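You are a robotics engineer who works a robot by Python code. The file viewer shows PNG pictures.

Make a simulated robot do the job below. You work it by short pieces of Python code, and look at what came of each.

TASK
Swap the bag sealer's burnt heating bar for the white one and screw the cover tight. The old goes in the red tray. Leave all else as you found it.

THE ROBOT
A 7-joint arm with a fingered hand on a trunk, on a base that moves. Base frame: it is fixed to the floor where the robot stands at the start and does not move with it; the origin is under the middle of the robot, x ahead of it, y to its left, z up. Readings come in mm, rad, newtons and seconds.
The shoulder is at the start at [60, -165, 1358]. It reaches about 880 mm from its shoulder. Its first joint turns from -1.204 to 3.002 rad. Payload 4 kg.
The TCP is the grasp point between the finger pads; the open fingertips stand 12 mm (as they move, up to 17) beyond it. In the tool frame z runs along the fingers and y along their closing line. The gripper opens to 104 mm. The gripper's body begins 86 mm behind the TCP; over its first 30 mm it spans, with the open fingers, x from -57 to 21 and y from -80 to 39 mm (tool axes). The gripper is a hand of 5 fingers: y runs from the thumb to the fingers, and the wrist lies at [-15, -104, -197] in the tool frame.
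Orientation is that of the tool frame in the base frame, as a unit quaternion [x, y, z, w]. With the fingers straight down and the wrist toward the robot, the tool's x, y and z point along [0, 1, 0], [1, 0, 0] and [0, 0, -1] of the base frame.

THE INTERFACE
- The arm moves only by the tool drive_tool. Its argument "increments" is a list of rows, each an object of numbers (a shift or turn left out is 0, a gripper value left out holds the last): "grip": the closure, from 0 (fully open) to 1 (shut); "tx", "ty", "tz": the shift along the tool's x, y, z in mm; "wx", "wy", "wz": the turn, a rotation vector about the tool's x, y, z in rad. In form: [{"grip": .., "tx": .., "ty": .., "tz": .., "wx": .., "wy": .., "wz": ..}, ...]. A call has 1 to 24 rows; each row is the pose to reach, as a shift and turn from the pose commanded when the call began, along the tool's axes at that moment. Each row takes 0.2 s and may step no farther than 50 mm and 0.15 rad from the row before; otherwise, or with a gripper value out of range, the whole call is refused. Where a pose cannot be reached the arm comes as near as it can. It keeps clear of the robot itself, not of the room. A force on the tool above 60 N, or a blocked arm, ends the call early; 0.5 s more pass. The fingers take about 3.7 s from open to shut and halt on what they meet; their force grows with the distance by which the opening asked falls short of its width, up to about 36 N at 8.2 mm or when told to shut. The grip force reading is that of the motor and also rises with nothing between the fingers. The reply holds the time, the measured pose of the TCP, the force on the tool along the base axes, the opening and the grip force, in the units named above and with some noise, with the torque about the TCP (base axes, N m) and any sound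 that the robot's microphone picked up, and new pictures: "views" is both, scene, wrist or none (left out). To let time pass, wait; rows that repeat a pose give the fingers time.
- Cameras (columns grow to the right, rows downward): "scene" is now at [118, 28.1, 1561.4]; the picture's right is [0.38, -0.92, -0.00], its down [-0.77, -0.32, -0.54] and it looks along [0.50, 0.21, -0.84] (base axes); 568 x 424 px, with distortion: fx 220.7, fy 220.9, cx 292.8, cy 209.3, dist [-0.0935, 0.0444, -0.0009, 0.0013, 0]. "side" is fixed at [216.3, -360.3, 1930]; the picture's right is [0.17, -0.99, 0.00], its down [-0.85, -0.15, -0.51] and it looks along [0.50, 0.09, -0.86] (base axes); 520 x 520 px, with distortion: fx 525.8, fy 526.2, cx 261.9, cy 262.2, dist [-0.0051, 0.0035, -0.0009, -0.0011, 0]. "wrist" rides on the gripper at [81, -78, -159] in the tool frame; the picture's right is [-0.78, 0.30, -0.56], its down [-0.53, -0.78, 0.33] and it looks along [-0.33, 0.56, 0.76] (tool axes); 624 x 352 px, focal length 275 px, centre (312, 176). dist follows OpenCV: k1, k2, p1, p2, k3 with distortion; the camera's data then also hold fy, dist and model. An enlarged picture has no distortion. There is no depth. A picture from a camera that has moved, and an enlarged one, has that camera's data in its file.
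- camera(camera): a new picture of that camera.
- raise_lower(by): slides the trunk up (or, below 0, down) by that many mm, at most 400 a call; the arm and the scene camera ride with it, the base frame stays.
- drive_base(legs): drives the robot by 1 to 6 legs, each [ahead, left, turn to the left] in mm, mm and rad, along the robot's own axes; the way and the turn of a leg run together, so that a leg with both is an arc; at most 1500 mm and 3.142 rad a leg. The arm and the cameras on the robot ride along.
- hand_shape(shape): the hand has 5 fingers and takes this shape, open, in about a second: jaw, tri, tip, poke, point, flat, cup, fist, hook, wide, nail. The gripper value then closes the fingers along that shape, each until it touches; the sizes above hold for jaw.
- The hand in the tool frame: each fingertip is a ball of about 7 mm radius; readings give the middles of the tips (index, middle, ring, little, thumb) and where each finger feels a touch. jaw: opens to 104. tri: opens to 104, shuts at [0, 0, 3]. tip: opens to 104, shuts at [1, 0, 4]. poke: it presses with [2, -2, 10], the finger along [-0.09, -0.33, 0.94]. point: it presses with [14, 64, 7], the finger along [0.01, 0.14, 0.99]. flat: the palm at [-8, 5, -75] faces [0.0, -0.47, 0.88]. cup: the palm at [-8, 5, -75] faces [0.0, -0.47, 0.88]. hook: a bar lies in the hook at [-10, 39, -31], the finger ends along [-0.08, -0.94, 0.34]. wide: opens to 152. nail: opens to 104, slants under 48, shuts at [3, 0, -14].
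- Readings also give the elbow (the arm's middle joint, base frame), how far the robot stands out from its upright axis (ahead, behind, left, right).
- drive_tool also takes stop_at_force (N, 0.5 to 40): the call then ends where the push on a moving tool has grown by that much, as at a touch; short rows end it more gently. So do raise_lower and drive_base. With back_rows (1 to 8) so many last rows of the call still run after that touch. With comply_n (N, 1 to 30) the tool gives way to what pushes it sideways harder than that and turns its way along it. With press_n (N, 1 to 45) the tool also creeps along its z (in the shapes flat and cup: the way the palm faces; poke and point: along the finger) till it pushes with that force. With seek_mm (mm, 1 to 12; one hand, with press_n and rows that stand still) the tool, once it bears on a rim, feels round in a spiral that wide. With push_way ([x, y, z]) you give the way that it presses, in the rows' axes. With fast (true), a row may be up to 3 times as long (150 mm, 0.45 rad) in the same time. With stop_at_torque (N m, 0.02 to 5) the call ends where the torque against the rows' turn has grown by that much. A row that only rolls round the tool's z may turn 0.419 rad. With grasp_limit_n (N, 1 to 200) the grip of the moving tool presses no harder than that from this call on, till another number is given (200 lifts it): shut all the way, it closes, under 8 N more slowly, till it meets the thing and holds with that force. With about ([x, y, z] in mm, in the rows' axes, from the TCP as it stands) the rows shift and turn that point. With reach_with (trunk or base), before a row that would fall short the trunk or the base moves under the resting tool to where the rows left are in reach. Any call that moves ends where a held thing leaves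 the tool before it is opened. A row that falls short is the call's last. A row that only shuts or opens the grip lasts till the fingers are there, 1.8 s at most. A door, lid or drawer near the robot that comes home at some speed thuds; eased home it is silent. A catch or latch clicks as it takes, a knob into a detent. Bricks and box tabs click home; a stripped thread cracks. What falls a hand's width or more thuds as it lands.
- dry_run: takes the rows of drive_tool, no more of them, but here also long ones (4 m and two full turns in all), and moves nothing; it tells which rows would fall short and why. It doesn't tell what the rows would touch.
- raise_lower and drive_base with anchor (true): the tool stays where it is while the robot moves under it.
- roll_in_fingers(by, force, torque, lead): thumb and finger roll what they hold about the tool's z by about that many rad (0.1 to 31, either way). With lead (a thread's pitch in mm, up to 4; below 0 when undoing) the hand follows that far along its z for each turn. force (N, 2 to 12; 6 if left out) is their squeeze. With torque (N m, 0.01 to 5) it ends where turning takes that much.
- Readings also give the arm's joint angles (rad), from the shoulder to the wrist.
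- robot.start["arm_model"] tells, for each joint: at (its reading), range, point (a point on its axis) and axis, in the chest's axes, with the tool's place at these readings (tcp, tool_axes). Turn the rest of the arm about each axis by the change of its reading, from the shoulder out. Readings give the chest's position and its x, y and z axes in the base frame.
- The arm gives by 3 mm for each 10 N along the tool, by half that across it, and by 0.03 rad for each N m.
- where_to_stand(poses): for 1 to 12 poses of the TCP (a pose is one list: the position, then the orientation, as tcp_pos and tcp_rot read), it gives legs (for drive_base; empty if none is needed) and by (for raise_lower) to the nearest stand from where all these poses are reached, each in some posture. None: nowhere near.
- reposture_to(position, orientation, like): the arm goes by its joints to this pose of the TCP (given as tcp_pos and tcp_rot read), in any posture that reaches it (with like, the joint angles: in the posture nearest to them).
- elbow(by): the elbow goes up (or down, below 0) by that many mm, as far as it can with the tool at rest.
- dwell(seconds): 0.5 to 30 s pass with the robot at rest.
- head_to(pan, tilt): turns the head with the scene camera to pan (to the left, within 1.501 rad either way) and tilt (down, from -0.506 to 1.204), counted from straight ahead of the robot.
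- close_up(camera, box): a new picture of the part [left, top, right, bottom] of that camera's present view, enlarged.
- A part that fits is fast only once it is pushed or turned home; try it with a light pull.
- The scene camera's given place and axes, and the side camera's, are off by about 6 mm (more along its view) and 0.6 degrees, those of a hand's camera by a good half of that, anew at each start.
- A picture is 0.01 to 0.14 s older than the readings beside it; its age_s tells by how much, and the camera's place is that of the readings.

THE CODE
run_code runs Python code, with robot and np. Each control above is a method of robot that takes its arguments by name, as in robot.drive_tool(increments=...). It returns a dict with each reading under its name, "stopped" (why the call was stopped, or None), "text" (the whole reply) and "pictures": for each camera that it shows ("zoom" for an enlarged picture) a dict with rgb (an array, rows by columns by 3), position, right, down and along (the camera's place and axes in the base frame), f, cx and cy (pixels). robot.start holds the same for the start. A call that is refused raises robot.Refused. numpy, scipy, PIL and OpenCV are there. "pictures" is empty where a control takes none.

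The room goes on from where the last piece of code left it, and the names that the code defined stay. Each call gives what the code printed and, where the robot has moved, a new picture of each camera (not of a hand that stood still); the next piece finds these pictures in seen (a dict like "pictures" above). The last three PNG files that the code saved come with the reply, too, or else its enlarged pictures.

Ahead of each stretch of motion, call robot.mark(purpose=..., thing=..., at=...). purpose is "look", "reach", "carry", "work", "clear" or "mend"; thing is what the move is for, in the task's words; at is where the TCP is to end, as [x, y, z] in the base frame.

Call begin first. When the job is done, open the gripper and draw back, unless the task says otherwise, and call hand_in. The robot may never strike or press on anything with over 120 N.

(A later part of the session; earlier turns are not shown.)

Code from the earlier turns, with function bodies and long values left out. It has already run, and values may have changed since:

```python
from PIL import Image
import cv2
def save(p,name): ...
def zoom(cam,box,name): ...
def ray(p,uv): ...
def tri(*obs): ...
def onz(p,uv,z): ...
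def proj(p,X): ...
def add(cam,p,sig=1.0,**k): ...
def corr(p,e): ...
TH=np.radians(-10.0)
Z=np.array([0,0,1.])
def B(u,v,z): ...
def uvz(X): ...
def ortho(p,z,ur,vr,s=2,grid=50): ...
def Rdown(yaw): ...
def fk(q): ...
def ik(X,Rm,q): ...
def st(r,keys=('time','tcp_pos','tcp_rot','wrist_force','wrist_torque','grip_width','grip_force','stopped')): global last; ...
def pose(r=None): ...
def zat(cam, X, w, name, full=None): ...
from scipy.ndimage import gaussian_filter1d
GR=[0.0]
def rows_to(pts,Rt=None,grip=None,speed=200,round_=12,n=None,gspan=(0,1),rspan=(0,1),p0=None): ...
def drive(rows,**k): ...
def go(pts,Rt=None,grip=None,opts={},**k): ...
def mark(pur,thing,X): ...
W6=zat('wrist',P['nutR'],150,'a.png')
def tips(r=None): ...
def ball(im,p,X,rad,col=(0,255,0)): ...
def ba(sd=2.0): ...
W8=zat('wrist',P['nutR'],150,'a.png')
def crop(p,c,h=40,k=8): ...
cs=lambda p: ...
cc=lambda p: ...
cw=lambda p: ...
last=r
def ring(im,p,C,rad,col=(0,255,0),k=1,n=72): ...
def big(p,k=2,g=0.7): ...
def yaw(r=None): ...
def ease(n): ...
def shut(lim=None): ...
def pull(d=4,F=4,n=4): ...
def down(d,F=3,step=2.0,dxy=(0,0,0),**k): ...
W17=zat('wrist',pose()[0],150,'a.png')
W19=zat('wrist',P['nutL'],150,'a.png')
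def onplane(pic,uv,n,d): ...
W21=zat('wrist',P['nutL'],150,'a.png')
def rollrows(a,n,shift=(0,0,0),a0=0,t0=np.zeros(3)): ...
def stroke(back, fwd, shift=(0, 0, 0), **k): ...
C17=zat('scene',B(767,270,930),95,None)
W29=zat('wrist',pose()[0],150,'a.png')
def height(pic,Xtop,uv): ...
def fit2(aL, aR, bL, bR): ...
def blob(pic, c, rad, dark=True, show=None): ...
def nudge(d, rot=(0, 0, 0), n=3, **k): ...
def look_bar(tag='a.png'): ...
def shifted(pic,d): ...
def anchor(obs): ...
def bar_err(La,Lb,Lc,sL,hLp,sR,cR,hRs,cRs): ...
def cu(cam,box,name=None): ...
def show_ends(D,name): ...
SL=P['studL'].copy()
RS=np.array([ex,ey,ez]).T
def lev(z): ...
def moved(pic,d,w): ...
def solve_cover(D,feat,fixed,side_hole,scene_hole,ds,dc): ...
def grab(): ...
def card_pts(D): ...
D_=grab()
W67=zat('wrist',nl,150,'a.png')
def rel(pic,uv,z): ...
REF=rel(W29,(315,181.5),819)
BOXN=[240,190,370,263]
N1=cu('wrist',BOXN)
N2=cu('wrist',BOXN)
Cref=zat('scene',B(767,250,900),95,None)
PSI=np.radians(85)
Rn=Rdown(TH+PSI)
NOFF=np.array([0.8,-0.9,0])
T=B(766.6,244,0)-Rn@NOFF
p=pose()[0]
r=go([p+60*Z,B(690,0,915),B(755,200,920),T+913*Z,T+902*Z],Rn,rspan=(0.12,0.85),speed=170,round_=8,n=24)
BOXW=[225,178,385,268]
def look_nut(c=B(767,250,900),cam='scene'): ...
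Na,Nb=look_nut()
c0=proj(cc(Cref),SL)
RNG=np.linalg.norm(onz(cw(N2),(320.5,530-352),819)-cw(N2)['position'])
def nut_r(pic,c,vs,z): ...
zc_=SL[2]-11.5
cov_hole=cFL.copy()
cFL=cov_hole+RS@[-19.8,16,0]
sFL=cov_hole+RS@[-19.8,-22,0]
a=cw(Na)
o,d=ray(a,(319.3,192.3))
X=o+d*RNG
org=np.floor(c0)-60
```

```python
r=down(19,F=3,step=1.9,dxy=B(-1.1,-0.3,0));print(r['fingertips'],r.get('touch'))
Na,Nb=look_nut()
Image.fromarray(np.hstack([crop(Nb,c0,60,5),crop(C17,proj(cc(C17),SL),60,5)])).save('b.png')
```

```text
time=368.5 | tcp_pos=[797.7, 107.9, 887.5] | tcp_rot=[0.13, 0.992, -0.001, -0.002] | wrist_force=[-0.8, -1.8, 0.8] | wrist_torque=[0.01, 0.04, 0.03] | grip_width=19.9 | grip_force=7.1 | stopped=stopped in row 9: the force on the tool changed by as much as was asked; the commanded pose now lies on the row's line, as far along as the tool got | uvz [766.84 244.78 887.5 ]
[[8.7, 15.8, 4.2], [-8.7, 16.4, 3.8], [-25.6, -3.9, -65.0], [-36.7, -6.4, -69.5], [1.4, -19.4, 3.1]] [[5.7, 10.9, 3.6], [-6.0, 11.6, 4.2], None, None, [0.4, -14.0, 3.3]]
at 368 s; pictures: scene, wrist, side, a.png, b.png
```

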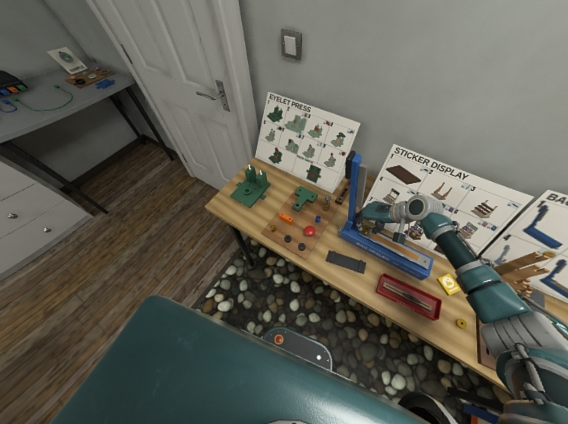

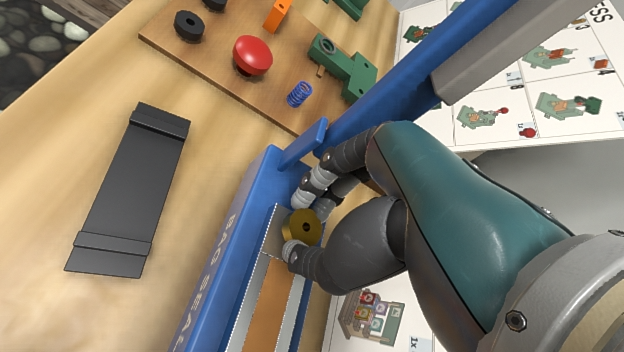

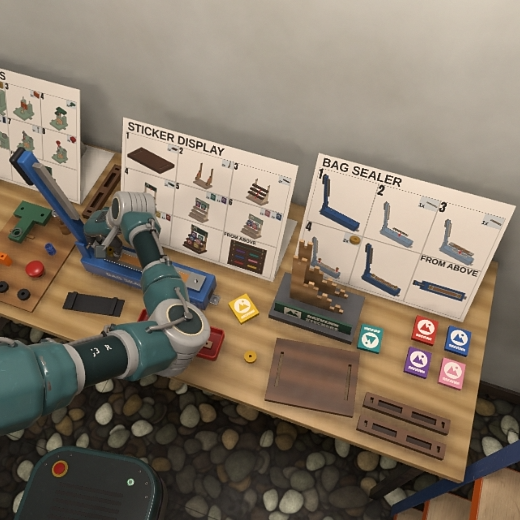

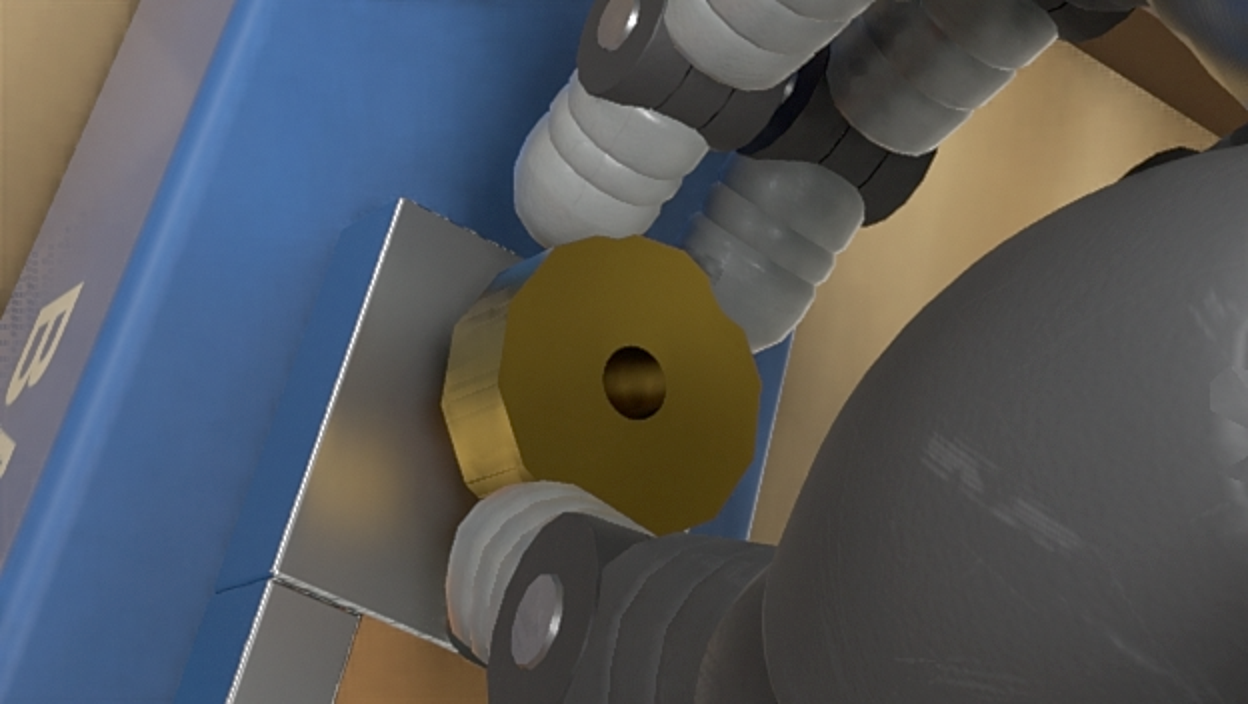

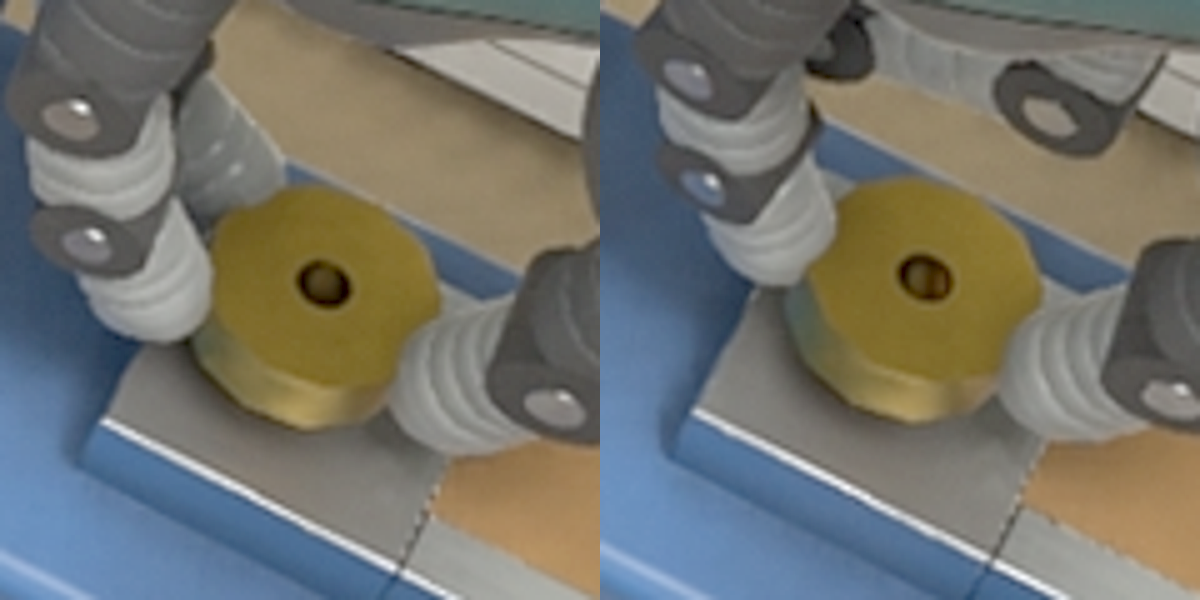

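```python
mark('work','left cover nut',B(766.6,244.5,884))
A3=np.radians(105)
def turn(a,n=8,shift=(0,0,0),**k):
    r=drive(rollrows(a,n,shift),**k);print('   turn',round(np.degrees(yaw()-TH),1),r['fingertips'][0],r['fingertips'][4],r.get('touch'),[l for l in r['text'].split('\n') if 'sound' in l or 'heard' in l]);return r
def regrip(a,shift=(0,0,0),n=8,op=0.69,**k):
    rows=[{'grip':op}]+rollrows(a,n,shift);rows.append(dict(rows[-1],grip=1.0));r=drive(rows,**k);return r
z0=pose()[0][2]
r=turn(A3,10,press_n=2.5,stop_at_torque=0.25)
if not r['stopped']:
    r=drive([{'grip':0.69}]);print(r.get('touch'))
    N3=cu('wrist',BOXW)
    dz=float(np.clip(z0-0.3-pose()[0][2],0,3))
    r=drive(rollrows(-A3,9,Z*dz),stop_at_force=4);print(r.get('touch'),r['fingertips'])
Na,Nb=look_nut()
Image.fromarray(big(Nb,2,1)).save('b.png')
```

```text
time=371.2 | tcp_pos=[797.9, 107.0, 887.4] | tcp_rot=[0.866, 0.501, 0.0, -0.001] | wrist_force=[0.9, -3.3, 2.1] | wrist_torque=[-0.02, -0.02, 0.01] | grip_width=19.4 | grip_force=9.9 | stopped=None | uvz [767.2  243.93 887.4 ]
   turn -19.9 [8.7, 15.8, 4.2] [-0.7, -19.7, 2.6] [[6.3, 12.7, 3.8], [-6.1, 12.0, 4.0], None, None, [0.3, -12.6, 3.2]] []
time=372.8 | tcp_pos=[798.2, 109.0, 886.1] | tcp_rot=[0.865, 0.501, -0.003, -0.002] | wrist_force=[-0.3, -0.2, 0.7] | wrist_torque=[0.01, -0.01, -0.01] | grip_width=32.1 | grip_force=0.1 | stopped=None | uvz [767.15 245.95 886.1 ]
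None
time=375.1 | tcp_pos=[797.4, 105.7, 887.9] | tcp_rot=[0.25, 0.968, -0.001, 0.0] | wrist_force=[-0.7, -1.7, 0.6] | wrist_torque=[0.09, -0.02, 0.0] | grip_width=30.7 | grip_force=0.0 | stopped=stopped in row 9: the force on the tool changed by as much as was asked; the commanded pose now lies on the row's line, as far along as the tool got | uvz [766.93 242.56 887.9 ]
[None, [-5.6, 54.0, -26.7], None, None, None] [[9.3, 24.5, 4.4], [-8.3, 23.4, 3.0], [-25.4, -7.5, -54.6], [-37.8, -8.1, -62.0], [0.0, -24.0, 3.4]]
at 375 s; pictures: scene, wrist, side, a.png, b.png
```

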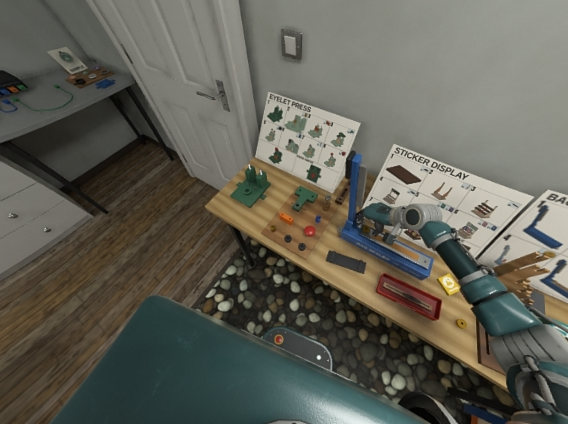

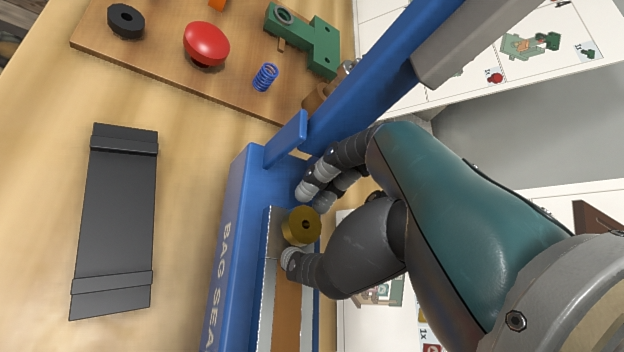

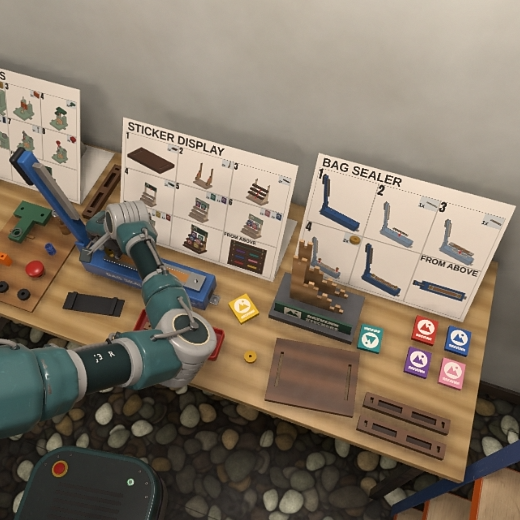

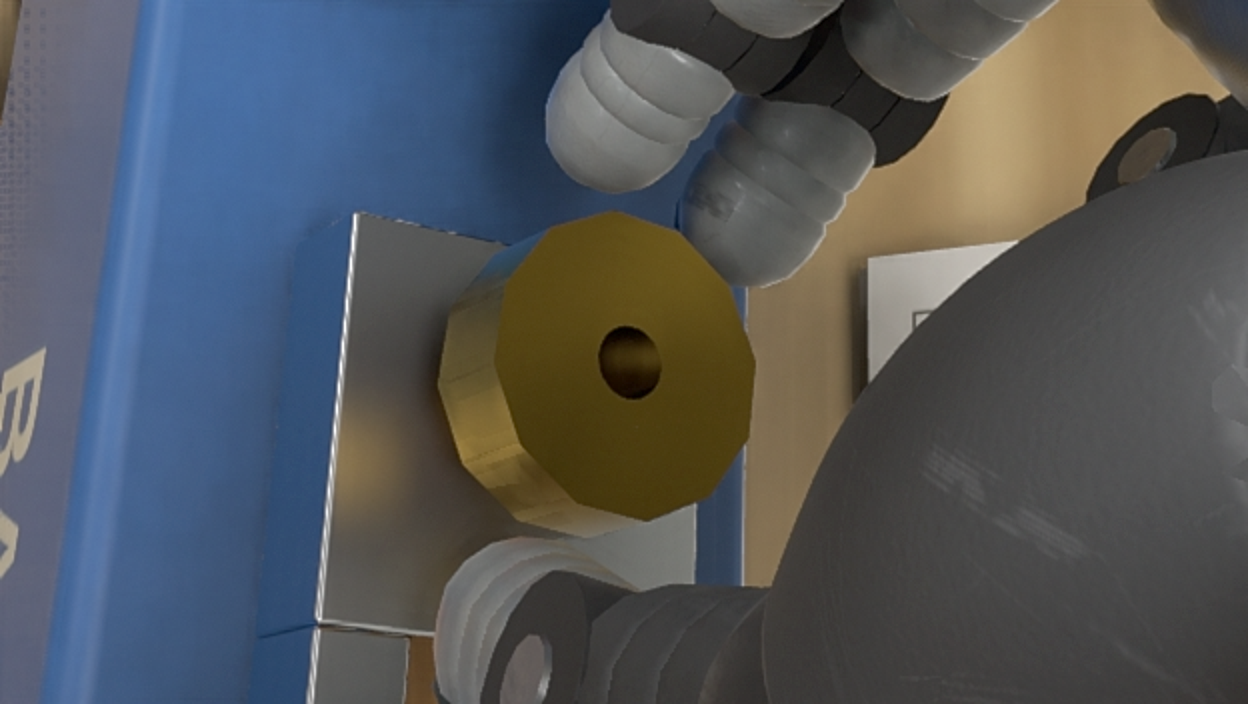

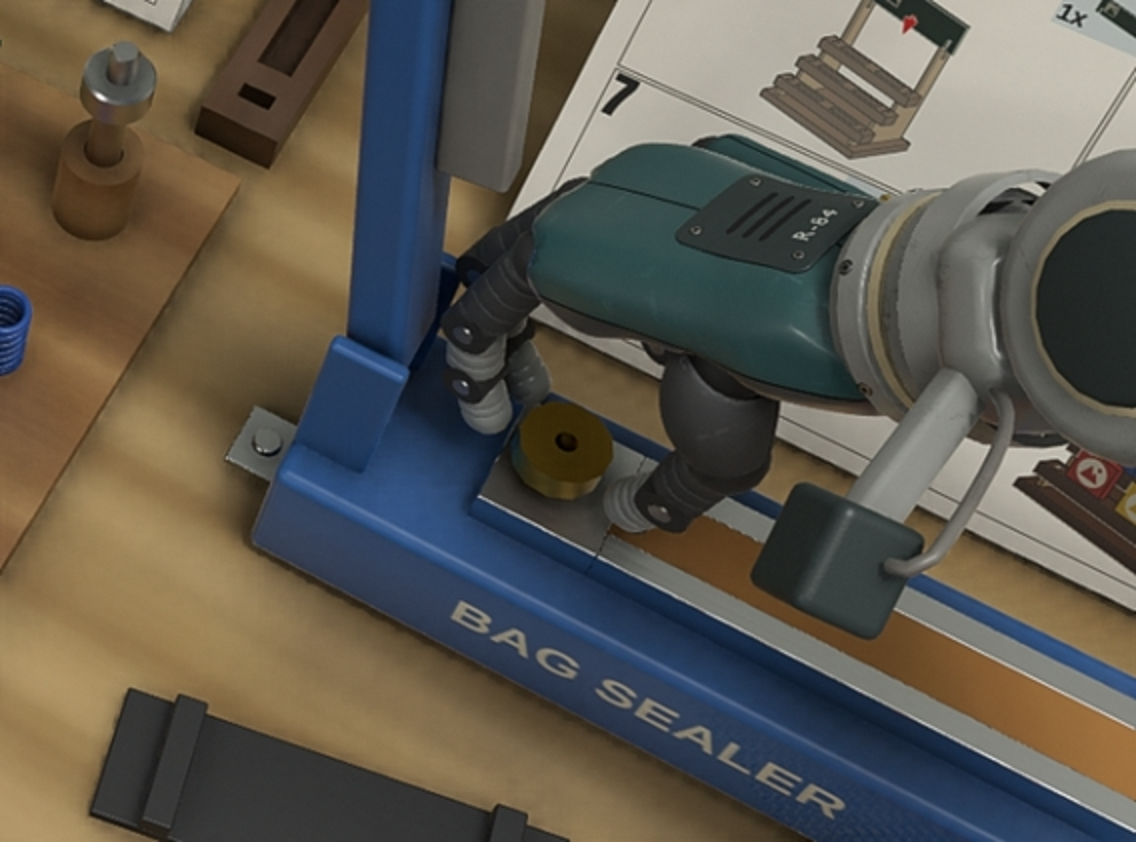

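```python
GR[0]=0.69
r=drive([{'grip':1.0}],grasp_limit_n=12)
r=turn(yaw()-TH+np.radians(20),9,press_n=2.5,stop_at_torque=0.25)
A4=np.radians(79);tot=196
for i in range(3):
    if r['stopped']: break
    regrip(-A4,Z*(1.2 if i<2 else 0.0),n=7)
    r=turn(A4,7,press_n=2.5,stop_at_torque=0.25) if i<1 else turn(A4,7,-0.22*Z,stop_at_torque=0.25)
    tot+=79
Na=cu('wrist',BOXW);Image.fromarray(np.vstack([big(N3,1),big(Na,1)])).save('a.png');print(tot)
```

```text
time=376.4 | tcp_pos=[797.9, 106.1, 887.8] | tcp_rot=[0.25, 0.968, -0.002, -0.001] | wrist_force=[0.5, 0.8, -0.4] | wrist_torque=[0.01, -0.03, 0.01] | grip_width=18.9 | grip_force=12.3 | stopped=None | uvz [767.35 243.04 887.8 ]
time=378.8 | tcp_pos=[798.0, 105.6, 886.3] | tcp_rot=[0.868, 0.497, -0.002, 0.002] | wrist_force=[-1.7, 0.5, 3.1] | wrist_torque=[0.01, 0.02, 0.0] | grip_width=18.6 | grip_force=12.2 | stopped=None | uvz [767.54 242.57 886.3 ]
   turn -20.4 [8.9, 16.1, 4.2] [-1.0, -17.6, 2.0] [[8.6, 11.9, 4.2], [-5.8, 9.4, 4.5], None, None, [-0.6, -13.4, 2.8]] []
time=383.1 | tcp_pos=[799.6, 105.5, 886.2] | tcp_rot=[0.352, 0.936, -0.004, -0.001] | wrist_force=[0.0, 0.1, -0.3] | wrist_torque=[0.01, 0.03, 0.0] | grip_width=22.2 | grip_force=8.7 | stopped=None | uvz [769.13 242.75 886.2 ]
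time=384.9 | tcp_pos=[799.1, 105.3, 884.2] | tcp_rot=[0.866, 0.499, -0.001, 0.001] | wrist_force=[-4.3, -1.1, 3.6] | wrist_torque=[0.02, 0.03, 0.04] | grip_width=21.7 | grip_force=12.4 | stopped=None | uvz [768.67 242.46 884.2 ]
   turn -20.1 [9.5, 15.7, 3.1] [0.1, -19.2, 3.4] [[7.7, 10.9, 3.3], [-6.9, 10.4, 2.9], None, None, [1.5, -14.1, 2.8]] []
time=390.1 | tcp_pos=[799.5, 104.5, 883.5] | tcp_rot=[0.352, 0.936, -0.005, 0.0] | wrist_force=[-1.2, -0.4, 0.6] | wrist_torque=[0.03, 0.0, -0.01] | grip_width=21.8 | grip_force=10.0 | stopped=None | uvz [769.21 241.74 883.5 ]
time=391.9 | tcp_pos=[797.8, 106.4, 884.3] | tcp_rot=[0.866, 0.5, 0.001, 0.002] | wrist_force=[-4.0, 2.2, 1.5] | wrist_torque=[0.03, 0.04, 0.04] | grip_width=20.6 | grip_force=11.9 | stopped=None | uvz [767.2  243.32 884.3 ]
   turn -20.0 [9.7, 17.3, 3.9] [-1.5, -17.7, 3.3] [[5.6, 13.7, 4.0], [-6.1, 12.5, 3.6], None, None, [-2.4, -12.9, 2.8]] []
time=396.7 | tcp_pos=[799.1, 104.8, 883.7] | tcp_rot=[0.352, 0.936, -0.003, 0.0] | wrist_force=[-0.2, -1.5, 0.7] | wrist_torque=[0.03, 0.02, -0.01] | grip_width=21.0 | grip_force=9.5 | stopped=None | uvz [768.76 241.97 883.7 ]
time=398.5 | tcp_pos=[797.0, 105.9, 882.7] | tcp_rot=[0.866, 0.5, -0.001, 0.002] | wrist_force=[-5.7, 0.0, 0.4] | wrist_torque=[0.03, 0.06, 0.05] | grip_width=19.0 | grip_force=12.3 | stopped=None | uvz [766.5  242.69 882.7 ]
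   turn -20.0 [9.0, 17.2, 4.6] [-2.6, -17.7, 2.8] [[7.9, 12.3, 4.0], [-6.3, 11.2, 3.6], None, None, [-1.5, -12.4, 2.8]] []
433
at 398 s; pictures: scene, wrist, side, a.png
```

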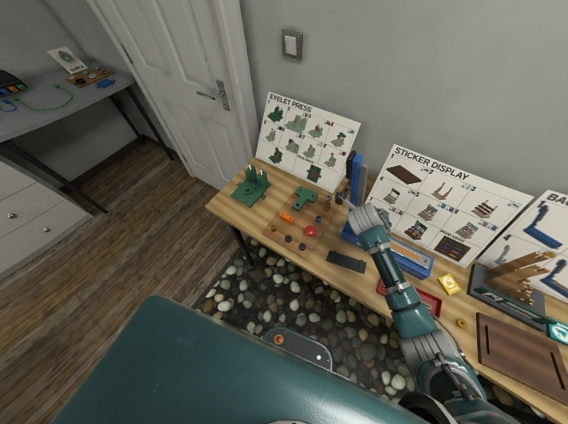

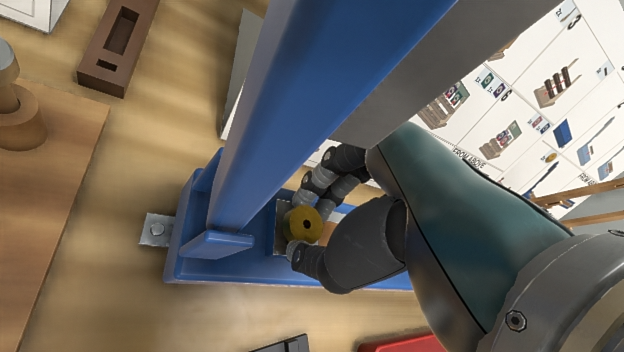

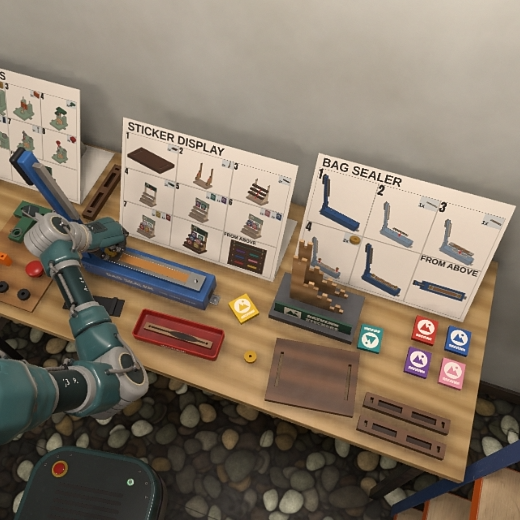

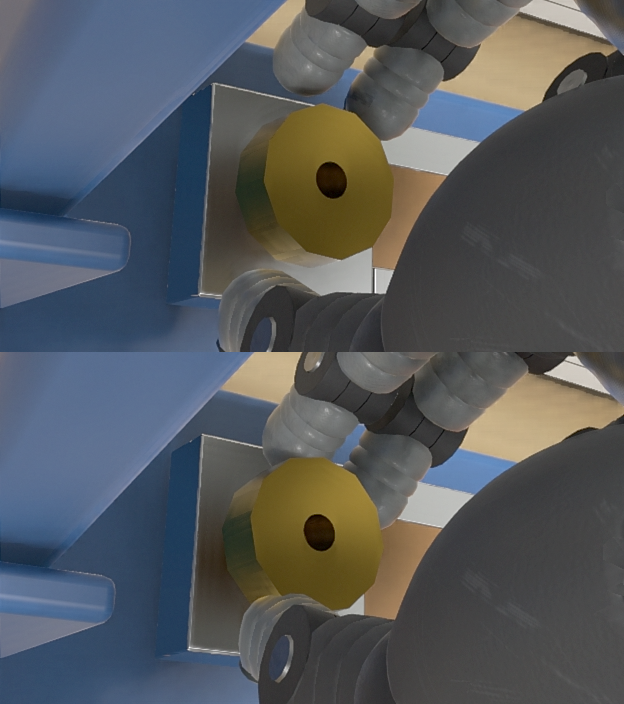

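```python
for i in range(7):
    regrip(-A4,B(-1.5,1.0,0.5) if i==0 else (0,0,0),n=7)
    r=turn(A4,7,-0.22*Z,stop_at_torque=0.15);tot+=79
    if r['stopped'] or r['grip_width']<14: break
Na=cu('wrist',BOXW);Image.fromarray(np.vstack([big(W21,1),big(Na,1)])).save('a.png');print(tot)
```

```text
time=403.6 | tcp_pos=[797.2, 105.8, 884.6] | tcp_rot=[0.353, 0.936, -0.003, -0.001] | wrist_force=[-0.3, -0.1, 0.0] | wrist_torque=[0.03, -0.01, 0.06] | grip_width=21.5 | grip_force=8.4 | stopped=None | uvz [766.72 242.62 884.6 ]
time=405.8 | tcp_pos=[798.0, 107.2, 884.4] | tcp_rot=[0.866, 0.5, -0.001, -0.001] | wrist_force=[-1.5, -0.2, 1.4] | wrist_torque=[0.03, 0.03, 0.06] | grip_width=21.3 | grip_force=8.3 | stopped=None | uvz [767.26 244.14 884.4 ]
   turn -20.0 [8.5, 17.2, 4.1] [-0.6, -19.0, 3.3] [[6.8, 12.3, 4.5], [-7.2, 11.3, 2.7], None, None, [1.2, -12.7, 3.9]] []
time=410.1 | tcp_pos=[797.9, 107.0, 883.6] | tcp_rot=[0.352, 0.936, -0.005, -0.001] | wrist_force=[-1.2, -1.3, 0.5] | wrist_torque=[-0.01, 0.01, -0.02] | grip_width=20.2 | grip_force=11.4 | stopped=None | uvz [767.2  243.93 883.6 ]
time=412.1 | tcp_pos=[797.2, 107.2, 885.2] | tcp_rot=[0.866, 0.499, -0.001, 0.001] | wrist_force=[1.9, 2.8, -0.3] | wrist_torque=[0.05, -0.05, 0.05] | grip_width=19.2 | grip_force=12.2 | stopped=None | uvz [766.47 244.   885.2 ]
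   turn -20.1 [8.4, 15.9, 3.5] [-0.1, -18.0, 2.9] [[6.4, 12.0, 4.1], [-8.5, 12.2, 3.2], None, None, [-1.2, -13.3, 3.0]] []
time=416.2 | tcp_pos=[798.6, 106.1, 885.3] | tcp_rot=[0.352, 0.936, -0.003, 0.0] | wrist_force=[0.3, 0.0, -0.3] | wrist_torque=[0.02, 0.0, -0.02] | grip_width=20.0 | grip_force=9.2 | stopped=None | uvz [768.04 243.16 885.3 ]
time=418.1 | tcp_pos=[797.6, 105.2, 885.5] | tcp_rot=[0.866, 0.5, -0.003, 0.0] | wrist_force=[0.2, 1.1, 0.7] | wrist_torque=[-0.04, 0.01, 0.06] | grip_width=20.1 | grip_force=9.8 | stopped=None | uvz [767.21 242.1  885.5 ]
   turn -20.0 [8.9, 15.4, 3.6] [-0.1, -18.0, 2.9] [[5.9, 12.9, 3.8], [-5.0, 12.4, 2.0], None, None, [-0.3, -12.7, 3.5]] []
time=422.5 | tcp_pos=[797.4, 105.4, 885.6] | tcp_rot=[0.35, 0.937, -0.004, 0.0] | wrist_force=[0.1, 0.4, -0.2] | wrist_torque=[-0.03, 0.01, 0.01] | grip_width=20.6 | grip_force=8.6 | stopped=None | uvz [766.98 242.27 885.6 ]
time=424.4 | tcp_pos=[797.8, 105.4, 885.5] | tcp_rot=[0.866, 0.5, 0.0, 0.0] | wrist_force=[-0.4, 0.0, -0.4] | wrist_torque=[0.02, 0.0, 0.01] | grip_width=21.1 | grip_force=8.3 | stopped=None | uvz [767.38 242.34 885.5 ]
   turn -20.0 [9.1, 17.2, 4.3] [-0.2, -18.9, 3.1] [[8.0, 12.1, 3.8], [-5.5, 11.6, 3.0], None, None, [0.7, -13.5, 3.0]] []
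time=429.0 | tcp_pos=[797.2, 105.9, 885.3] | tcp_rot=[0.349, 0.937, -0.004, 0.0] | wrist_force=[1.7, 0.7, -0.1] | wrist_torque=[0.02, -0.02, 0.0] | grip_width=19.3 | grip_force=9.2 | stopped=None | uvz [766.7  242.72 885.3 ]
time=430.8 | tcp_pos=[797.6, 106.6, 884.3] | tcp_rot=[0.865, 0.501, 0.0, 0.0] | wrist_force=[0.2, -0.9, 0.1] | wrist_torque=[0.07, -0.01, 0.02] | grip_width=19.7 | grip_force=11.9 | stopped=None | uvz [766.97 243.48 884.3 ]
   turn -19.8 [9.3, 16.1, 4.1] [-2.2, -18.0, 3.8] [[7.0, 12.1, 4.3], [-6.8, 11.6, 2.4], None, None, [-0.3, -12.8, 2.9]] []
time=434.9 | tcp_pos=[798.9, 106.5, 883.9] | tcp_rot=[0.352, 0.936, -0.002, 0.0] | wrist_force=[1.1, 1.2, 0.1] | wrist_torque=[0.02, -0.01, -0.01] | grip_width=20.3 | grip_force=9.4 | stopped=None | uvz [768.27 243.61 883.9 ]
time=436.7 | tcp_pos=[798.6, 106.9, 883.8] | tcp_rot=[0.867, 0.499, -0.001, 0.0] | wrist_force=[1.6, -0.2, 0.9] | wrist_torque=[-0.01, -0.01, 0.0] | grip_width=18.7 | grip_force=12.0 | stopped=None | uvz [767.9  243.95 883.8 ]
   turn -20.2 [9.3, 16.1, 4.1] [-0.3, -18.3, 2.9] [[6.2, 12.2, 3.7], [-8.6, 12.4, 4.3], None, None, [-1.5, -13.3, 2.6]] []
time=441.1 | tcp_pos=[798.4, 106.9, 884.1] | tcp_rot=[0.351, 0.936, -0.001, 0.001] | wrist_force=[2.0, 1.9, 1.6] | wrist_torque=[0.02, -0.08, 0.03] | grip_width=19.6 | grip_force=12.6 | stopped=None | uvz [767.71 243.92 884.1 ]
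time=442.8 | tcp_pos=[799.1, 106.8, 883.7] | tcp_rot=[0.866, 0.499, 0.002, 0.001] | wrist_force=[2.4, 0.3, 0.6] | wrist_torque=[0.02, -0.02, 0.04] | grip_width=19.0 | grip_force=11.8 | stopped=None | uvz [768.41 243.94 883.7 ]
   turn -20.1 [9.3, 15.1, 3.8] [0.1, -17.7, 1.6] [[6.1, 12.6, 4.4], [-4.6, 12.5, 3.3], None, None, [0.4, -12.8, 2.0]] []
986
at 443 s; pictures: scene, wrist, side, a.png
```

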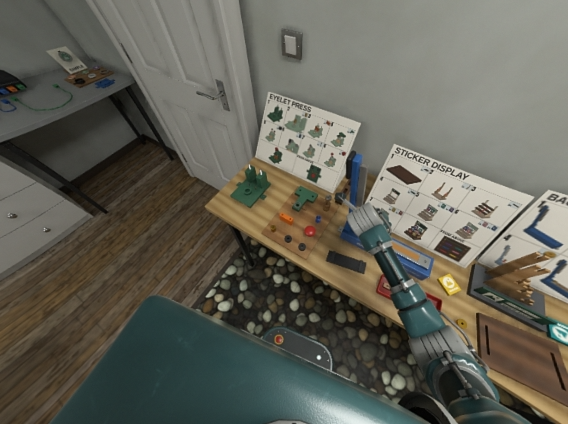

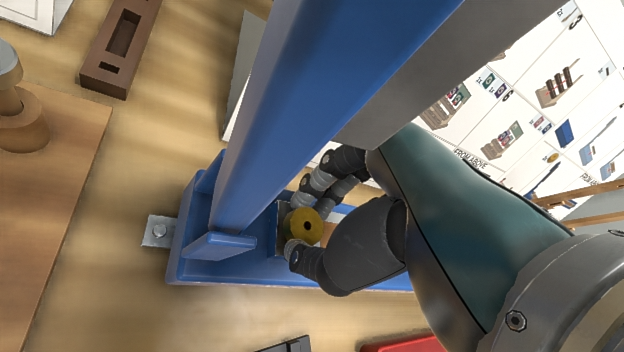

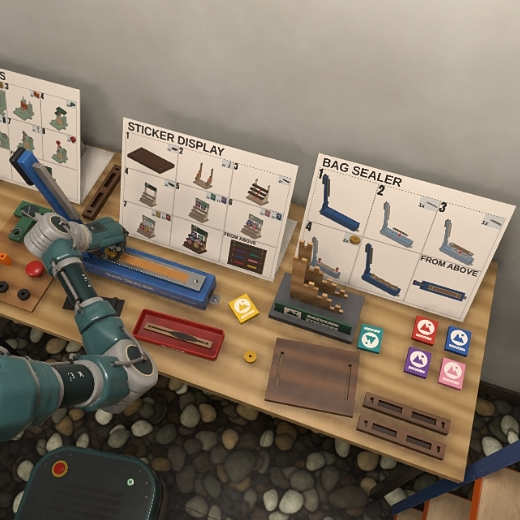

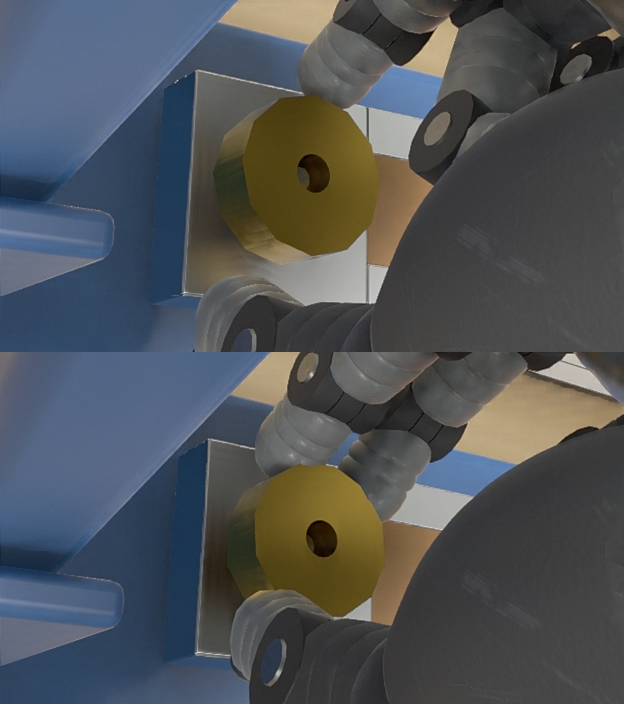

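```python
for i in range(7):
    regrip(-A4,B(0.3,0,-0.8) if i==0 else (0,0,0),n=7)
    Npre=cu('wrist',BOXW);y0=yaw()
    r=turn(A4,10,-0.22*Z,stop_at_torque=0.15);tot+=np.degrees(y0-yaw())
    if r['stopped'] or r['grip_width']<14 or r['wrist_torque'][2]>0.12: break
Na=cu('wrist',BOXW);Image.fromarray(np.vstack([big(Npre,1),big(Na,1)])).save('a.png');print(tot);print(r['text'])
```

```text
time=447.1 | tcp_pos=[799.4, 108.6, 882.9] | tcp_rot=[0.351, 0.936, 0.001, 0.0] | wrist_force=[1.0, 0.5, 0.4] | wrist_torque=[0.01, 0.0, 0.01] | grip_width=19.0 | grip_force=8.8 | stopped=None | uvz [768.4  245.76 882.9 ]
time=449.5 | tcp_pos=[797.7, 104.9, 881.5] | tcp_rot=[0.866, 0.5, 0.0, 0.003] | wrist_force=[2.6, 1.6, 0.1] | wrist_torque=[0.0, -0.02, 0.05] | grip_width=17.4 | grip_force=12.3 | stopped=None | uvz [767.37 241.83 881.5 ]
   turn -20.0 [8.8, 16.1, 4.2] [-0.9, -18.8, 2.8] [[7.8, 10.5, 4.7], [-6.7, 11.4, 3.8], None, None, [0.6, -14.5, 2.7]] []
time=453.9 | tcp_pos=[798.3, 104.8, 881.3] | tcp_rot=[0.353, 0.936, 0.0, 0.002] | wrist_force=[0.8, -0.6, -0.6] | wrist_torque=[0.02, 0.03, -0.01] | grip_width=18.7 | grip_force=11.7 | stopped=None | uvz [767.97 241.83 881.3 ]
time=456.4 | tcp_pos=[798.6, 107.0, 882.3] | tcp_rot=[0.866, 0.5, -0.001, 0.001] | wrist_force=[0.4, 0.5, 0.6] | wrist_torque=[0.03, 0.02, 0.0] | grip_width=18.2 | grip_force=10.2 | stopped=None | uvz [767.89 244.05 882.3 ]
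   turn -20.0 [9.1, 15.0, 3.4] [-0.9, -18.8, 2.8] [[7.0, 11.5, 4.0], [-7.0, 11.1, 3.5], None, None, [-1.2, -14.4, 3.2]] []
time=460.5 | tcp_pos=[798.4, 107.3, 882.6] | tcp_rot=[0.352, 0.936, -0.004, -0.001] | wrist_force=[0.4, 0.3, -0.2] | wrist_torque=[-0.01, 0.0, -0.03] | grip_width=20.9 | grip_force=8.4 | stopped=None | uvz [767.64 244.31 882.6 ]
time=462.9 | tcp_pos=[798.5, 107.0, 882.4] | tcp_rot=[0.867, 0.499, 0.0, 0.0] | wrist_force=[-1.0, 1.9, -0.2] | wrist_torque=[0.0, 0.0, 0.03] | grip_width=19.9 | grip_force=12.2 | stopped=None | uvz [767.79 244.03 882.4 ]
   turn -20.2 [8.9, 14.8, 4.5] [-0.5, -17.8, 2.9] [[6.0, 11.2, 4.8], [-5.7, 13.5, 3.7], None, None, [-0.2, -13.5, 3.0]] []
time=467.2 | tcp_pos=[798.9, 106.9, 882.6] | tcp_rot=[0.352, 0.936, -0.001, 0.001] | wrist_force=[0.8, 0.3, 0.1] | wrist_torque=[0.04, -0.06, -0.03] | grip_width=19.4 | grip_force=9.3 | stopped=None | uvz [768.2 244.  882.6]
time=469.8 | tcp_pos=[797.5, 106.0, 882.1] | tcp_rot=[0.867, 0.499, -0.002, 0.001] | wrist_force=[1.8, -0.7, -0.3] | wrist_torque=[0.02, 0.01, 0.01] | grip_width=19.5 | grip_force=8.5 | stopped=None | uvz [766.98 242.87 882.1 ]
   turn -20.2 [9.1, 15.9, 4.0] [-0.7, -18.9, 3.0] [[7.9, 12.7, 4.2], [-5.9, 11.3, 4.2], None, None, [0.7, -12.6, 2.6]] []
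time=474.1 | tcp_pos=[799.1, 106.5, 882.1] | tcp_rot=[0.352, 0.936, -0.003, 0.0] | wrist_force=[1.3, 0.3, 0.3] | wrist_torque=[0.04, -0.01, 0.01] | grip_width=20.8 | grip_force=9.1 | stopped=None | uvz [768.47 243.64 882.1 ]
time=476.4 | tcp_pos=[797.5, 107.4, 881.4] | tcp_rot=[0.865, 0.501, -0.001, 0.0] | wrist_force=[1.8, -1.4, 1.7] | wrist_torque=[0.01, -0.01, 0.01] | grip_width=19.7 | grip_force=12.3 | stopped=None | uvz [766.73 244.25 881.4 ]
   turn -19.8 [10.5, 16.1, 4.3] [-1.6, -19.3, 3.8] [[7.8, 10.8, 4.5], [-7.5, 11.8, 3.5], None, None, [-0.7, -13.6, 3.6]] []
time=480.6 | tcp_pos=[798.0, 107.9, 881.5] | tcp_rot=[0.352, 0.936, -0.003, 0.0] | wrist_force=[1.0, 0.0, 0.1] | wrist_torque=[-0.03, 0.02, 0.0] | grip_width=20.7 | grip_force=8.5 | stopped=None | uvz [767.14 244.83 881.5 ]
time=482.9 | tcp_pos=[798.1, 108.1, 881.6] | tcp_rot=[0.866, 0.501, 0.0, 0.002] | wrist_force=[-0.5, -1.0, -0.3] | wrist_torque=[0.0, 0.02, 0.01] | grip_width=18.5 | grip_force=12.0 | stopped=None | uvz [767.2  245.05 881.6 ]
   turn -19.9 [9.0, 15.2, 4.1] [0.6, -19.2, 2.3] [[5.5, 11.7, 3.5], [-7.0, 11.9, 4.0], None, None, [-1.7, -12.4, 2.2]] []
time=487.0 | tcp_pos=[797.6, 107.8, 881.4] | tcp_rot=[0.352, 0.936, -0.003, -0.001] | wrist_force=[-0.1, 1.0, 0.8] | wrist_torque=[0.01, -0.05, 0.0] | grip_width=20.2 | grip_force=8.3 | stopped=None | uvz [766.76 244.66 881.4 ]
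time=489.5 | tcp_pos=[797.6, 107.7, 881.3] | tcp_rot=[0.866, 0.5, -0.003, 0.003] | wrist_force=[-1.9, 1.0, 0.3] | wrist_torque=[-0.03, 0.03, 0.12] | grip_width=19.2 | grip_force=11.1 | stopped=None | uvz [766.78 244.57 881.3 ]
   turn -20.0 [9.4, 16.1, 4.0] [-1.9, -17.7, 2.6] [[8.1, 11.5, 4.1], [-6.2, 10.6, 3.6], None, None, [0.0, -12.7, 3.3]] []
1537.5093093301628
time: 489.5
tcp_pos: [797.6, 107.7, 881.3]
tcp_rot: [0.866, 0.5, -0.003, 0.003]
wrist_force: [-1.9, 1.0, 0.3]
wrist_torque: [-0.03, 0.03, 0.12]
grip_width: 19.2
grip_force: 11.1
shape: tri
fingertips: [[9.4, 16.1, 4.0], [-8.1, 16.1, 4.0], [-24.4, -3.9, -66.2], [-36.9, -4.8, -71.3], [-1.9, -17.7, 2.6]]
touch: [[8.1, 11.5, 4.1], [-6.2, 10.6, 3.6], -, -, [0.0, -12.7, 3.3]]
joint angles: [0.478, 0.353, -0.892, 1.59, -0.054, -1.503, 1.358]
elbow: [474.8, -78.9, 1077.7]
joints allow a turn about the tool's z of: [2.269, -4.014]
trunk travel left (down, up): [-852.0, 58.0]
robot x, y, heading: [251.1, 187.7, 0.003]
stands out: [591.0, 240.0, 240.0, 347.0]
chest position: [257.6, 184.6, 1357.6]
chest axes: [[1.0, 0.003, -0.0022], [-0.003, 1.0, 0.0014], [0.0022, -0.0014, 1.0]]
head pan, tilt: [0.394, 0.997]
at 490 s; pictures: scene, wrist, side, a.png
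```

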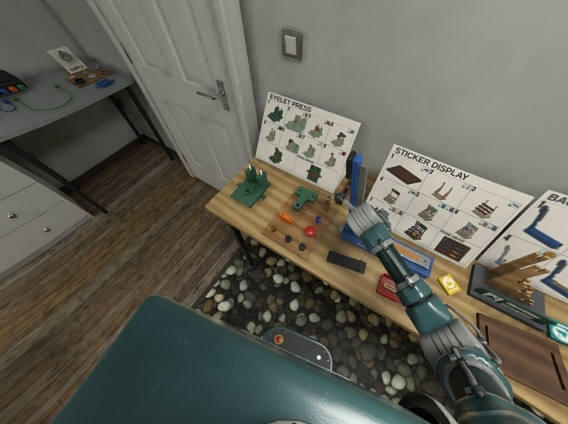

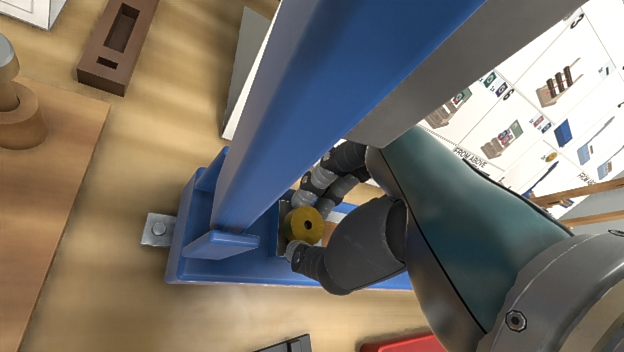

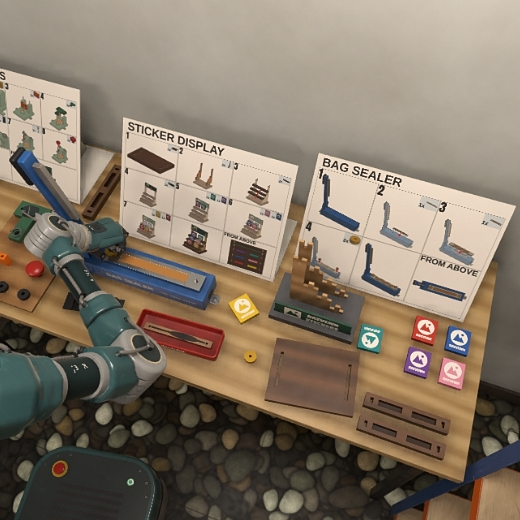

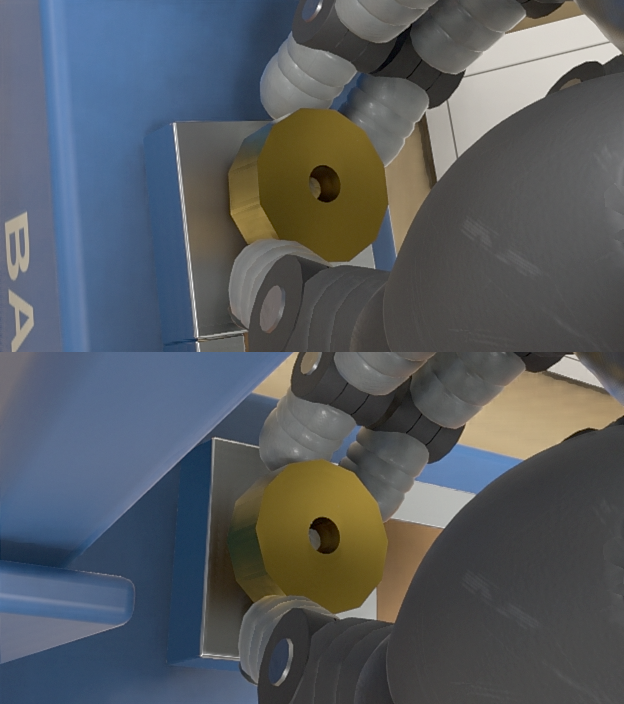

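```python
def nut_angle(pic,c):
    w=cw(pic);c=blob(pic,c,17)[0];o,d=ray(w,c);C=o+d*RNG
    im=cv2.GaussianBlur(pic['rgb'].astype('f4'),(0,0),0.8);yel=(im[...,0]+im[...,1]-2*im[...,2])/(im.sum(2)+10)+0.8*(im[...,1]-im[...,0])/(im.sum(2)+10)
    az=np.arctan2(d[1],d[0]);ts=az+np.radians(np.arange(-88,89,1.));rr=np.linspace(12.3,15.3,61);R=[];Wt=[]
    for t in ts:
        uv=np.array([proj(w,C+r_*np.array([np.cos(t),np.sin(t),0])) for r_ in rr],'f4')
        v=cv2.remap(yel,uv[None,:,0],uv[None,:,1],cv2.INTER_LINEAR)[0];g=-gaussian_filter1d(np.gradient(v),2);R.append(rr[g.argmax()]);Wt.append(g.max())
    R=np.array(R);best=[]
    for ph in np.arange(0,30,0.25):
        m=14*np.cos(np.radians(15))/np.cos(np.radians((np.degrees(ts)-ph)%30-15));A_m=np.c_[np.ones_like(ts),np.cos(ts),np.sin(ts)]
        e=R-m;e=e-A_m@np.linalg.lstsq(A_m,e,rcond=None)[0];e-=np.median(e);best.append((np.mean(np.minimum(np.abs(e),.3)),ph))
    return min(best)[::-1]
print(nut_angle(Npre,(324.5,184)),nut_angle(Na,(324.5,183)),'first',nut_angle(W21,(313,173.5)),nut_angle(W19,(318.5,184.5)),'R first',nut_angle(W6,(310.5,171)))
regrip(-A4,n=7,grasp_limit_n=22)
Npre=cu('wrist',BOXW);y0=yaw()
def tighten(maxdeg,tq,step=0.06):
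    n=int(min(24,np.ceil(np.radians(maxdeg)/step)))
    r=drive([dict(wz=float(np.radians(maxdeg)*(i+1)/n)) for i in range(n)],stop_at_torque=tq);print(np.degrees(yaw()-TH),r['fingertips'][:2],r['fingertips'][4]);return r
r=tighten(78,0.25)
Na=cu('wrist',BOXW);Image.fromarray(np.vstack([big(Npre,1),big(Na,1)])).save('a.png')
print('hand turned',np.degrees(y0-yaw()),nut_angle(Npre,(324.5,184)),nut_angle(Na,(324.5,183)));print(r['text'].split('\n')[-3:],list(r.keys()))
```

```text
(np.float64(1.0), np.float64(0.0682347747601319)) (np.float64(23.0), np.float64(0.11660133137799258)) first (np.float64(19.5), np.float64(0.07877735927532592)) (np.float64(9.75), np.float64(0.21152486127862685)) R first (np.float64(19.75), np.float64(0.06323138241054276))
time=494.1 | tcp_pos=[798.2, 108.1, 882.0] | tcp_rot=[0.351, 0.936, -0.002, 0.0] | wrist_force=[1.0, 1.0, 0.6] | wrist_torque=[0.01, -0.01, -0.01] | grip_width=19.4 | grip_force=15.7 | stopped=None | uvz [767.3  245.06 882.  ]
time=499.5 | tcp_pos=[797.6, 106.6, 883.0] | tcp_rot=[0.646, 0.763, 0.001, -0.002] | wrist_force=[2.2, 3.4, -0.1] | wrist_torque=[0.03, 0.01, 0.23] | grip_width=17.1 | grip_force=21.8 | stopped=stopped in row 13: the torque grew by the amount asked; the commanded pose is now the measured one | uvz [766.97 243.48 883.  ]
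19.49376127320833 [[10.0, 14.0, 2.2], [-11.2, 14.0, 2.4]] [-1.9, -17.5, 1.7]
hand turned 39.39399748540747 (np.float64(23.0), np.float64(0.15780768150684502)) (np.float64(4.5), np.float64(0.18655088373879603))
['chest axes: [[1.0, 0.0029, -0.0026], [-0.0029, 1.0, 0.0018], [0.0026, -0.0018, 1.0]]', 'head pan, tilt: [0.394, 0.997]', 'stopped in row 13: the torque grew by the amount asked; the commanded pose is now the measured one'] ['stopped', 'text', 'time', 'tcp_pos', 'tcp_rot', 'wrist_force', 'wrist_torque', 'grip_width', 'grip_force', 'shape', 'fingertips', 'touch', 'joint angles', 'elbow', "joints allow a turn about the tool's z of", 'trunk travel left (down, up)', 'robot x, y, heading', 'stands out', 'chest position', 'chest axes', 'head pan, tilt', 'stopped in row 13', 'pictures']
at 500 s; pictures: scene, wrist, side, a.png
```

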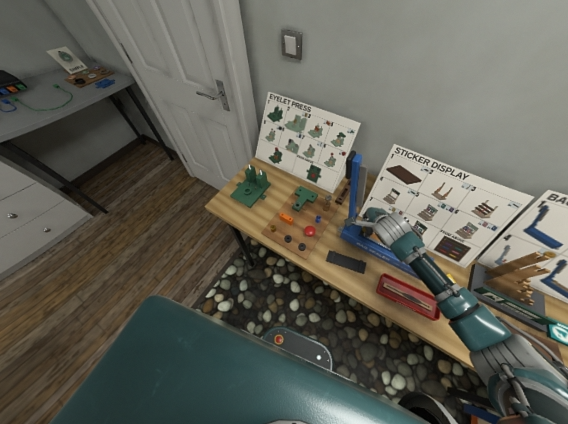

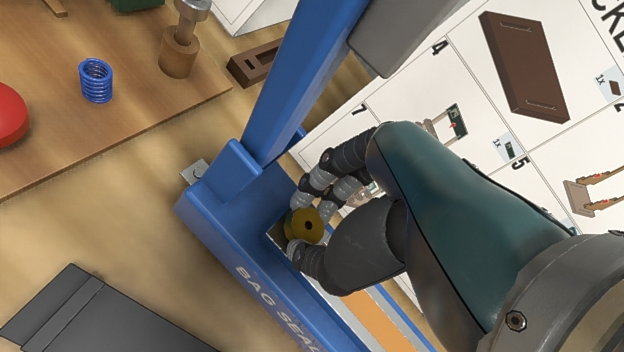

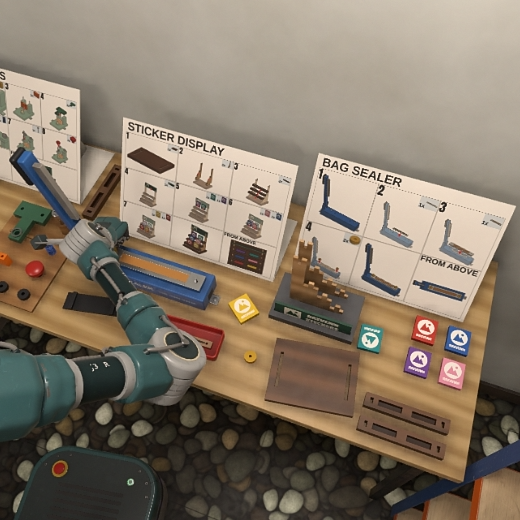

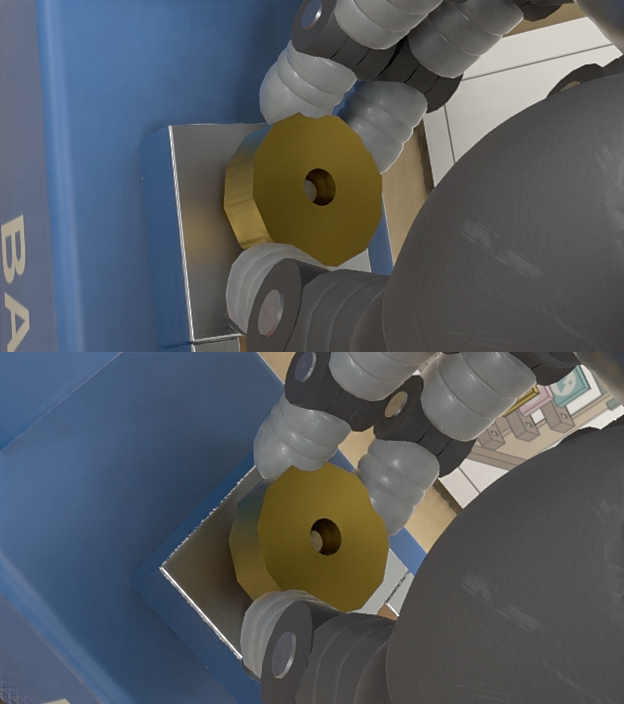

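```python
y0=yaw()
r=drive([dict(wz=float(np.radians(39)*(i+1)/12),grip=1.0) for i in range(12)],stop_at_torque=0.2,grasp_limit_n=32);print(np.degrees(yaw()-TH),r['fingertips'],r.get('touch'))
Nb2=cu('wrist',BOXW);Image.fromarray(np.vstack([big(Na,1),big(Nb2,1)])).save('a.png')
print('hand turned',np.degrees(y0-yaw()),nut_angle(Nb2,(325,184)));print(list(r.keys())[-4:])
```

```text
time=503.2 | tcp_pos=[794.4, 100.8, 882.1] | tcp_rot=[0.866, 0.5, -0.004, 0.004] | wrist_force=[-6.8, -13.2, 3.5] | wrist_torque=[-0.11, -0.06, 0.26] | grip_width=13.4 | grip_force=31.7 | stopped=None | uvz [764.83 237.21 882.1 ]
-19.99762773128093 [[9.7, 16.4, 3.4], [-10.5, 5.3, -0.6], [-24.9, -3.9, -66.3], [-36.4, -7.1, -70.8], [0.6, -16.3, 1.8]] [[8.7, 12.9, 4.2], [-5.7, 1.9, 5.0], None, None, [2.0, -12.5, 2.4]]
hand turned 39.49138900448926 (np.float64(18.25), np.float64(0.2533910009735709))
['chest position', 'chest axes', 'head pan, tilt', 'pictures']
at 503 s; pictures: scene, wrist, side, a.png
```

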